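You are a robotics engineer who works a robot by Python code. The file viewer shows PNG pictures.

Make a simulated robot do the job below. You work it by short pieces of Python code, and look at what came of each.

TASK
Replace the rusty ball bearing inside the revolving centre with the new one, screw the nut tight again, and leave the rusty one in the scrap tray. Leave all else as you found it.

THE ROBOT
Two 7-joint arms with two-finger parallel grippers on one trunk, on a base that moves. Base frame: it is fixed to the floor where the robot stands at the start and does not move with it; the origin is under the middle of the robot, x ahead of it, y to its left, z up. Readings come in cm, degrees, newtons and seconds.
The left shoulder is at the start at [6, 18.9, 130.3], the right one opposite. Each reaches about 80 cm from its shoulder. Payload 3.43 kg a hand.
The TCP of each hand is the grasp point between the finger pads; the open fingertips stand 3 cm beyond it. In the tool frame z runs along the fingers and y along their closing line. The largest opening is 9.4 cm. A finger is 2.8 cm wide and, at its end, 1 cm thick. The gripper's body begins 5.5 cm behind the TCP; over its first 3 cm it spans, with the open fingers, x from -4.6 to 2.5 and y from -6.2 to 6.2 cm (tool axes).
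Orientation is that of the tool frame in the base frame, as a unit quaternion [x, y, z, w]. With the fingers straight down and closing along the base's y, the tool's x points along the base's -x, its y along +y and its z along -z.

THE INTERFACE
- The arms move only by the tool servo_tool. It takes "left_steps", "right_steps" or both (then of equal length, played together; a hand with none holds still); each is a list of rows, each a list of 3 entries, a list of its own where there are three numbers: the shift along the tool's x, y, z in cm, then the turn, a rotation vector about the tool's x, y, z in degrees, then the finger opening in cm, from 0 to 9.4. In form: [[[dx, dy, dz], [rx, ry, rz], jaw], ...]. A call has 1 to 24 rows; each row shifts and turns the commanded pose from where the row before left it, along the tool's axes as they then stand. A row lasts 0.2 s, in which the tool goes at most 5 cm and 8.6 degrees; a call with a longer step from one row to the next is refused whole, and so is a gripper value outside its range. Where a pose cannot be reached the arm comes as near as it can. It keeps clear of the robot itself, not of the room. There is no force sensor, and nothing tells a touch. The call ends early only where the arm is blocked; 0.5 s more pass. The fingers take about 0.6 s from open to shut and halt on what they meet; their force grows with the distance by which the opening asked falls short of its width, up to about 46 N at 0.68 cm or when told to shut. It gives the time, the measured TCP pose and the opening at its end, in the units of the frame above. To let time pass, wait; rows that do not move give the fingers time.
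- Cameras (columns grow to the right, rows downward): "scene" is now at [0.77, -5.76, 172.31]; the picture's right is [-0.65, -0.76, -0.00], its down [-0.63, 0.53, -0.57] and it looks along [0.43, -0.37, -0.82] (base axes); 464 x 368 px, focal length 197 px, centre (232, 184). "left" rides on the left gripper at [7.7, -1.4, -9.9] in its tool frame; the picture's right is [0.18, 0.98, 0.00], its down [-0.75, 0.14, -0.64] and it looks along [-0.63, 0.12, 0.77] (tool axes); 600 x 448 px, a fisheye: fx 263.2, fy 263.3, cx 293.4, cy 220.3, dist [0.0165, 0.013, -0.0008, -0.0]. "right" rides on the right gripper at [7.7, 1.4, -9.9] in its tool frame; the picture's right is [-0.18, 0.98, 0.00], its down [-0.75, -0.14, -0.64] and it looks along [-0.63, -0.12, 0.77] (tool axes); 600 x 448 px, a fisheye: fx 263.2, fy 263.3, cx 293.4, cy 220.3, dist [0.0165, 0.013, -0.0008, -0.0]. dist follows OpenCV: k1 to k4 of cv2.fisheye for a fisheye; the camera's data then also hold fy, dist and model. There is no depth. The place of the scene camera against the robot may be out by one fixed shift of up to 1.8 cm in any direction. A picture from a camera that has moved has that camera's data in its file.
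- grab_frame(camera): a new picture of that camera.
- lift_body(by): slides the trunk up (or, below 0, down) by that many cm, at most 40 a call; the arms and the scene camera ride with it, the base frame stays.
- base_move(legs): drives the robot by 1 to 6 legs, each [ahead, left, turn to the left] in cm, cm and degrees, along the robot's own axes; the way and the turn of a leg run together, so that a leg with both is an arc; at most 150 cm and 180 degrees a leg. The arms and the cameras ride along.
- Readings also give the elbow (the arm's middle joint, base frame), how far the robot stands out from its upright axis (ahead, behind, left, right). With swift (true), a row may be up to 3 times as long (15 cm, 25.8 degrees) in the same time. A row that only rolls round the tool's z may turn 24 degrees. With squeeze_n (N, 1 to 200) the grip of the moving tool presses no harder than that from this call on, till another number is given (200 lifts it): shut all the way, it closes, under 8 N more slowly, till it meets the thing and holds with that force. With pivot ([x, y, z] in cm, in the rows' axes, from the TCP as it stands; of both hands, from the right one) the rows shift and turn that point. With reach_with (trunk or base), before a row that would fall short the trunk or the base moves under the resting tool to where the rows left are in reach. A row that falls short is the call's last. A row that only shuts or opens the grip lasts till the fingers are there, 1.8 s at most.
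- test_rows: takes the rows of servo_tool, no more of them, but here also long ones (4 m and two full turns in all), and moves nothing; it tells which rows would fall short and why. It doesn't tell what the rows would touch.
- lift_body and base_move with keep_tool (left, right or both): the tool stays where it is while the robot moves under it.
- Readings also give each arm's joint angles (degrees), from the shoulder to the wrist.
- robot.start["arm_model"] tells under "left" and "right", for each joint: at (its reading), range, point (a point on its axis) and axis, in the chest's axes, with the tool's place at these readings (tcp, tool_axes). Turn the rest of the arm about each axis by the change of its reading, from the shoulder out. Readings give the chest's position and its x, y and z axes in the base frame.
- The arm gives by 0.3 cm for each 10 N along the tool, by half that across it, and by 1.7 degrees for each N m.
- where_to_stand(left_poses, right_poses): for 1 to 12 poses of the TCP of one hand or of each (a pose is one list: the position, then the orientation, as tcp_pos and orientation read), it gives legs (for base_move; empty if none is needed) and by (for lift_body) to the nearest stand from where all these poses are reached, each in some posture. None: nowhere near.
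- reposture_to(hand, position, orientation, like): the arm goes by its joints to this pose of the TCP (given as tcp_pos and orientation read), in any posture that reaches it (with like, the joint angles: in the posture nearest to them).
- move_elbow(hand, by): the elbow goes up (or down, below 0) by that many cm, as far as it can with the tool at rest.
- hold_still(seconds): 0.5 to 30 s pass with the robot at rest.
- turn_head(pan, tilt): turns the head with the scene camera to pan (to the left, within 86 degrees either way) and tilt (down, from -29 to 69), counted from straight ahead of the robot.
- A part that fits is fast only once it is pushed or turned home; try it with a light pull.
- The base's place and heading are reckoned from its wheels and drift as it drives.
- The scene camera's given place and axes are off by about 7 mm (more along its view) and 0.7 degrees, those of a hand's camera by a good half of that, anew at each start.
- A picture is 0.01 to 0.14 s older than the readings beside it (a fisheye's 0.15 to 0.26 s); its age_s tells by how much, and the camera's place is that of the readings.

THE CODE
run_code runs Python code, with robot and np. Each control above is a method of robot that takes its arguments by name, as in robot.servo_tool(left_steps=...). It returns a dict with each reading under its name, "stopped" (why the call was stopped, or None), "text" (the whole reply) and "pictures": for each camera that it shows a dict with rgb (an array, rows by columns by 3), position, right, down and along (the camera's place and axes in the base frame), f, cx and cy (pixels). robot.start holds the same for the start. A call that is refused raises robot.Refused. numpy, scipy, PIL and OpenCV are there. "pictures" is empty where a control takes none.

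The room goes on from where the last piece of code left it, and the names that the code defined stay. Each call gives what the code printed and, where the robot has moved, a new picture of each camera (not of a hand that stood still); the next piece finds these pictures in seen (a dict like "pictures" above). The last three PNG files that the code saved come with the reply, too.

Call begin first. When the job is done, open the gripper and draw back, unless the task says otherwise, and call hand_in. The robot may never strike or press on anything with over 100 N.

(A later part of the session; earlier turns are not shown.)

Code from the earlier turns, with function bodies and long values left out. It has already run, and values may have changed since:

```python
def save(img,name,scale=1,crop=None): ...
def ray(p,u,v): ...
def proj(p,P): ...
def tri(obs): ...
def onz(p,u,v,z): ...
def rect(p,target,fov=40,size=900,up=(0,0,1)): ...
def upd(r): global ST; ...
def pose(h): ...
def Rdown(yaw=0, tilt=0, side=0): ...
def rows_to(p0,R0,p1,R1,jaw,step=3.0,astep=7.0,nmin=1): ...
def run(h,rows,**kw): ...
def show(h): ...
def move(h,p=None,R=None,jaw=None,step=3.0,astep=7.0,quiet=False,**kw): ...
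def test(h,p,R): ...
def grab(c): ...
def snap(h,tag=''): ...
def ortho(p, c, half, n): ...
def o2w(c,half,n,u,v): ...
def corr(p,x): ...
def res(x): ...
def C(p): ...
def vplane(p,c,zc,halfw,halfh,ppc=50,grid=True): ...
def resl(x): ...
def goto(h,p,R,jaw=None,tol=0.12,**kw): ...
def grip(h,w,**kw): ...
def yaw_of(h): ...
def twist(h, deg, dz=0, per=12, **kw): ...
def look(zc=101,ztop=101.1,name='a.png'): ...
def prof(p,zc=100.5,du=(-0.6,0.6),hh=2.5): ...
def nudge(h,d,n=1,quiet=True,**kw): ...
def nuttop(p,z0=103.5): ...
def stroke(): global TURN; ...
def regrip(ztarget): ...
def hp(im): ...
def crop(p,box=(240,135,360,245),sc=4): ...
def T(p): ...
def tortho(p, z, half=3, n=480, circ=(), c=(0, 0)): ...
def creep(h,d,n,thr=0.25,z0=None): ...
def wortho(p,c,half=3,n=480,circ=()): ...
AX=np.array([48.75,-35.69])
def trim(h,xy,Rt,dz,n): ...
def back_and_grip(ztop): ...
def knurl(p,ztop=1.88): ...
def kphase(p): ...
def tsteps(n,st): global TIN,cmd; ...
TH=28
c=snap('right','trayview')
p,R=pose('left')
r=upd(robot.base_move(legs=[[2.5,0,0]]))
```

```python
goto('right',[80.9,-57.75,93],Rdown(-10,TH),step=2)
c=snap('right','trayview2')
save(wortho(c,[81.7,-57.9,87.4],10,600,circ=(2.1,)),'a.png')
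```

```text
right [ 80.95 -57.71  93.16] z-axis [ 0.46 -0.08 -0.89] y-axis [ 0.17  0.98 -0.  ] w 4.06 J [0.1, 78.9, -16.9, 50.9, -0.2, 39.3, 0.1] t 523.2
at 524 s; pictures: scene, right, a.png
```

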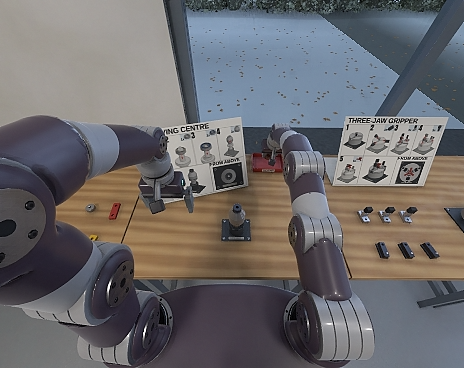

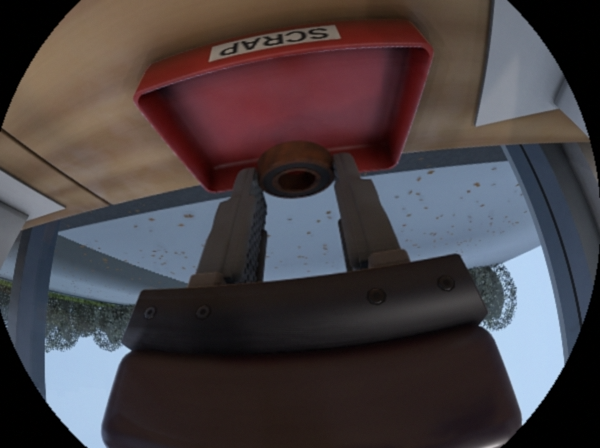

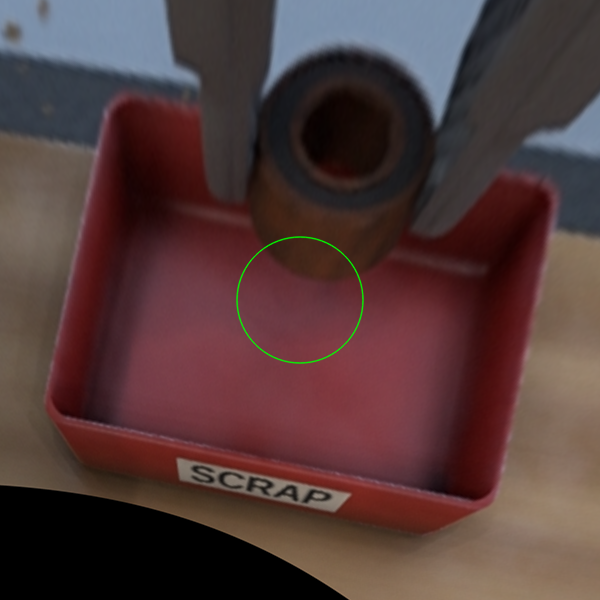

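```python
goto('right',[80.9,-57.75,89.6],Rdown(-10,TH),step=1)
z0=pose('right')[0][2]
for i in range(8):
    nudge('right',[0,0,-0.2]); p=pose('right')[0]; lag=p[2]-(z0-0.2*(i+1)); print(p,round(lag,2))
    if lag>0.25: break
show('right')
```

```text
right [ 80.89 -57.63  89.47] z-axis [ 0.46 -0.08 -0.88] y-axis [ 0.17  0.98 -0.  ] w 4.06 J [0.1, 81.6, -15.2, 50.1, -0.1, 35.3, 0.1] t 525.8
[ 80.98 -57.7   89.35] 0.08
[ 80.91 -57.78  89.17] 0.1
[ 80.96 -57.7   89.01] 0.14
[ 81.   -57.66  88.98] 0.31
right [ 81.   -57.66  88.98] z-axis [ 0.46 -0.08 -0.88] y-axis [ 0.17  0.98 -0.  ] w 4.06 J [0.1, 82.5, -14.9, 49.3, -0.2, 34.9, 0.2] t 527.8
at 528 s; pictures: scene, right
```

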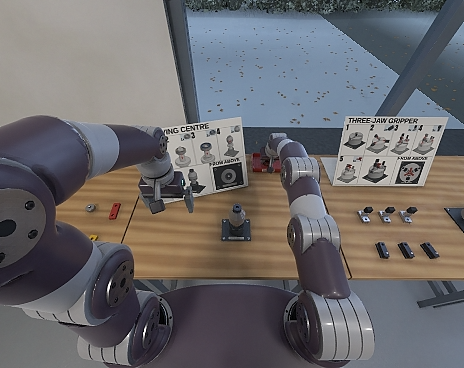

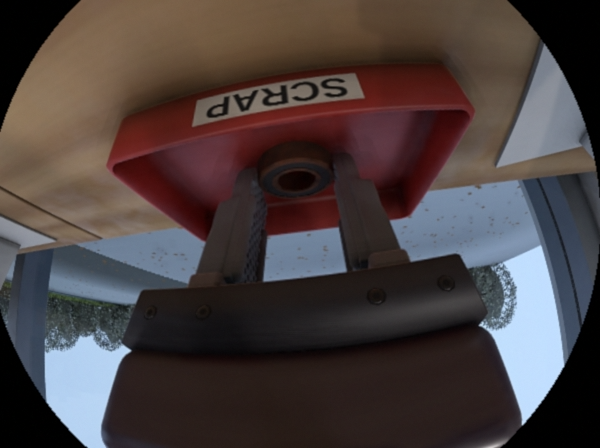

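```python
nudge('right',[0,0,0.15])
grip('right',5.8)
move('right',[80.5,-57.7,95],Rdown(-10,TH),step=1.5)
c=snap('right','released')
move('right',[68,-56,104],Rdown(-10,TH),step=2.5,jaw=9.4)
r=upd(robot.lift_body(by=18)); print(r['stopped'])
r=upd(robot.base_move(legs=[[-14,0,0]])); print(r['stopped'],r['robot x, y, heading']); show('right'); show('left')
save(c['rgb'],'a.png',1.5)
```

```text
right [ 80.98 -57.78  88.93] z-axis [ 0.46 -0.08 -0.88] y-axis [ 0.17  0.98 -0.  ] w 5.78 J [0.1, 82.4, -14.9, 49.3, -0.1, 35.1, 0.1] t 529.1
right [ 80.44 -57.73  95.01] z-axis [ 0.46 -0.08 -0.88] y-axis [ 0.17  0.98 -0.  ] w 5.78 J [0.2, 74.7, -15.6, 54.3, -0.1, 38.5, 0.0] t 530.6
right [ 67.78 -55.89 104.14] z-axis [ 0.46 -0.09 -0.88] y-axis [ 0.18  0.98 -0.  ] w 9.36 J [0.6, 39.0, -10.4, 99.0, -0.2, 24.2, 0.2] t 532.9
None
None [-2.02, -24.13, -9.8]
right [ 54.89 -53.65 121.64] z-axis [ 0.46 -0.08 -0.89] y-axis [ 0.18  0.98 -0.  ] w 9.36 J [0.6, 40.0, -12.2, 99.7, -0.2, 24.5, 0.2] t 537.1
left [ 34.52 -14.27 127.73] z-axis [ 0.  0. -1.] y-axis [0.17 0.99 0.  ] w 9.39 J [-6.4, 12.1, -25.8, 138.5, 0.0, 54.9, 6.3] t 537.1
at 537 s; pictures: scene, right, left, a.png
```

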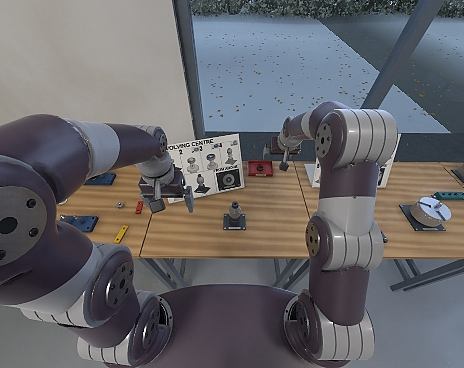

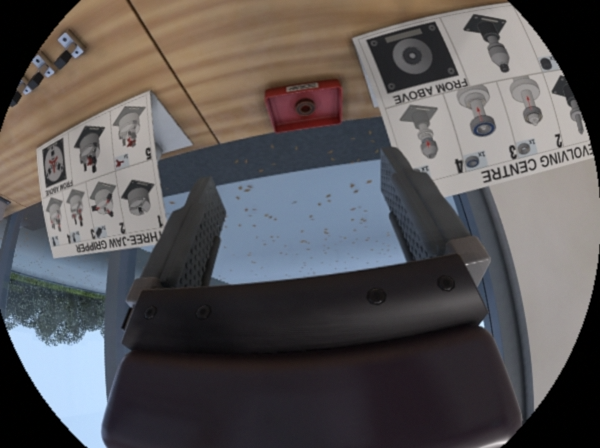

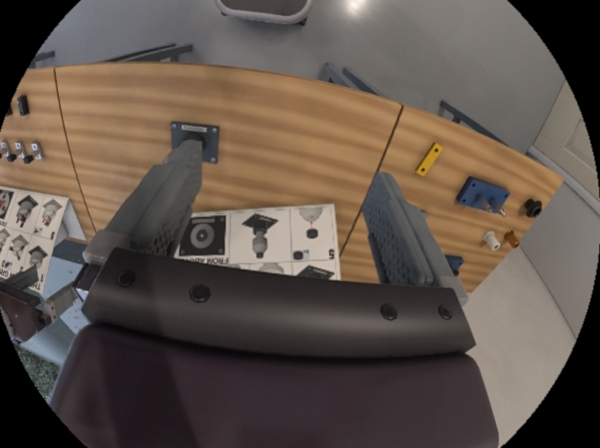

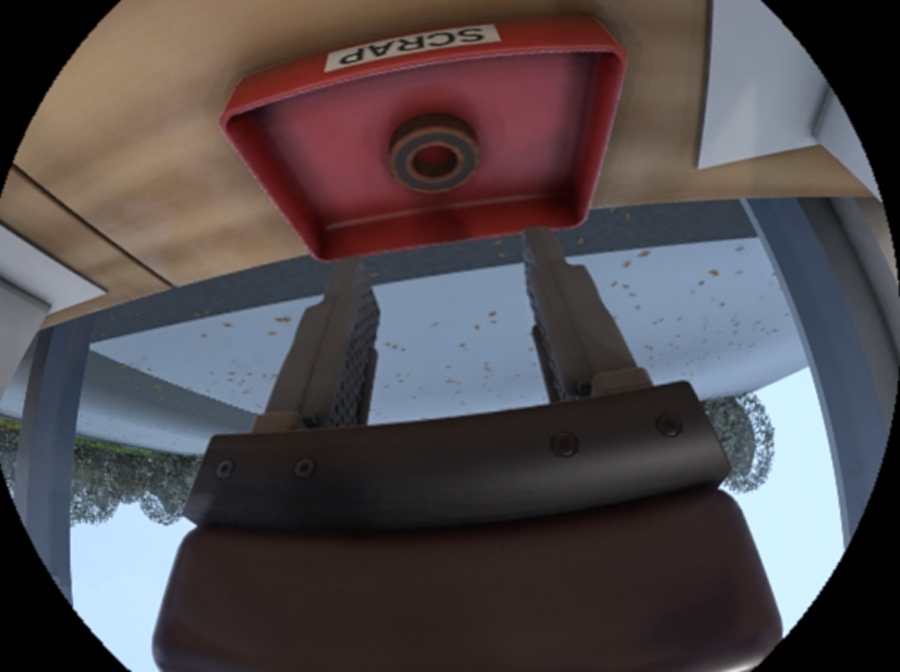

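```python
move('right',[36,-42,118],Rdown(-10,8),step=3)
c=snap('right','final')
save(np.hstack([vplane(C(c),AX,94,5,9,45,grid=False),rect(C(c),[62,-45,86],70,810)['rgb']]),'a.png')
```

```text
right [ 35.37 -41.77 118.39] z-axis [ 0.14 -0.03 -0.99] y-axis [ 0.18  0.98 -0.  ] w 9.36 J [-14.7, 19.1, -4.0, 129.4, -5.2, 27.5, 19.5] t 539.3
at 540 s; pictures: scene, right, left, a.png
```

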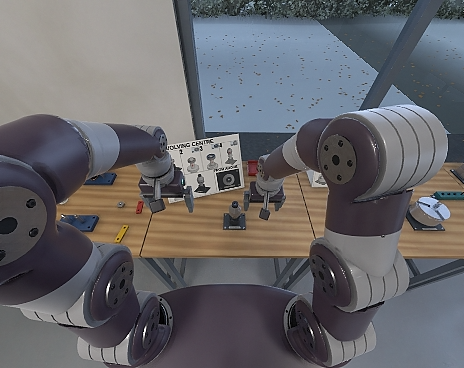

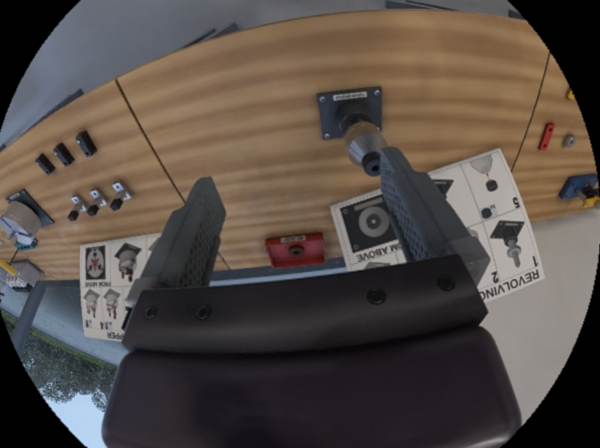

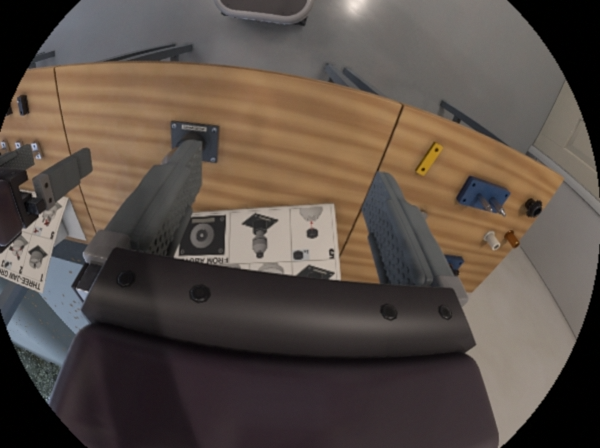

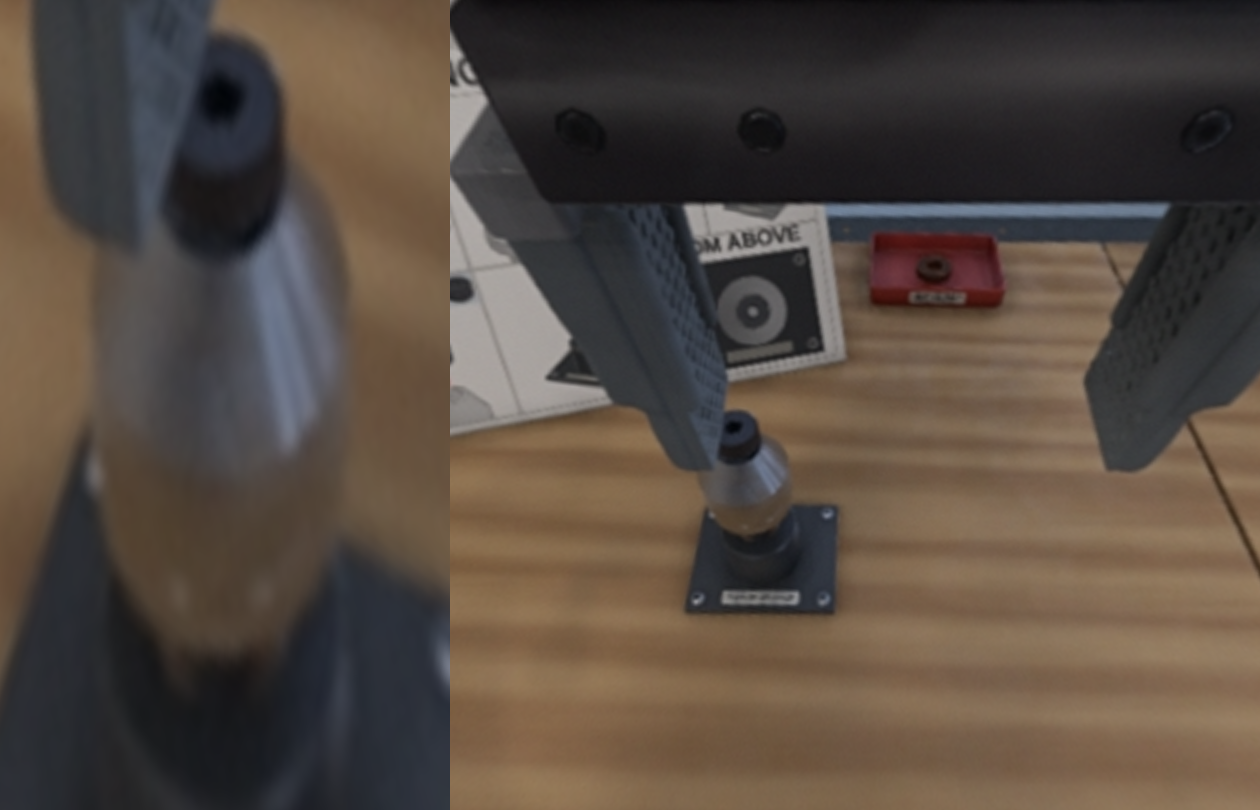

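Request:
hand_in()

```text
Handed in.
```

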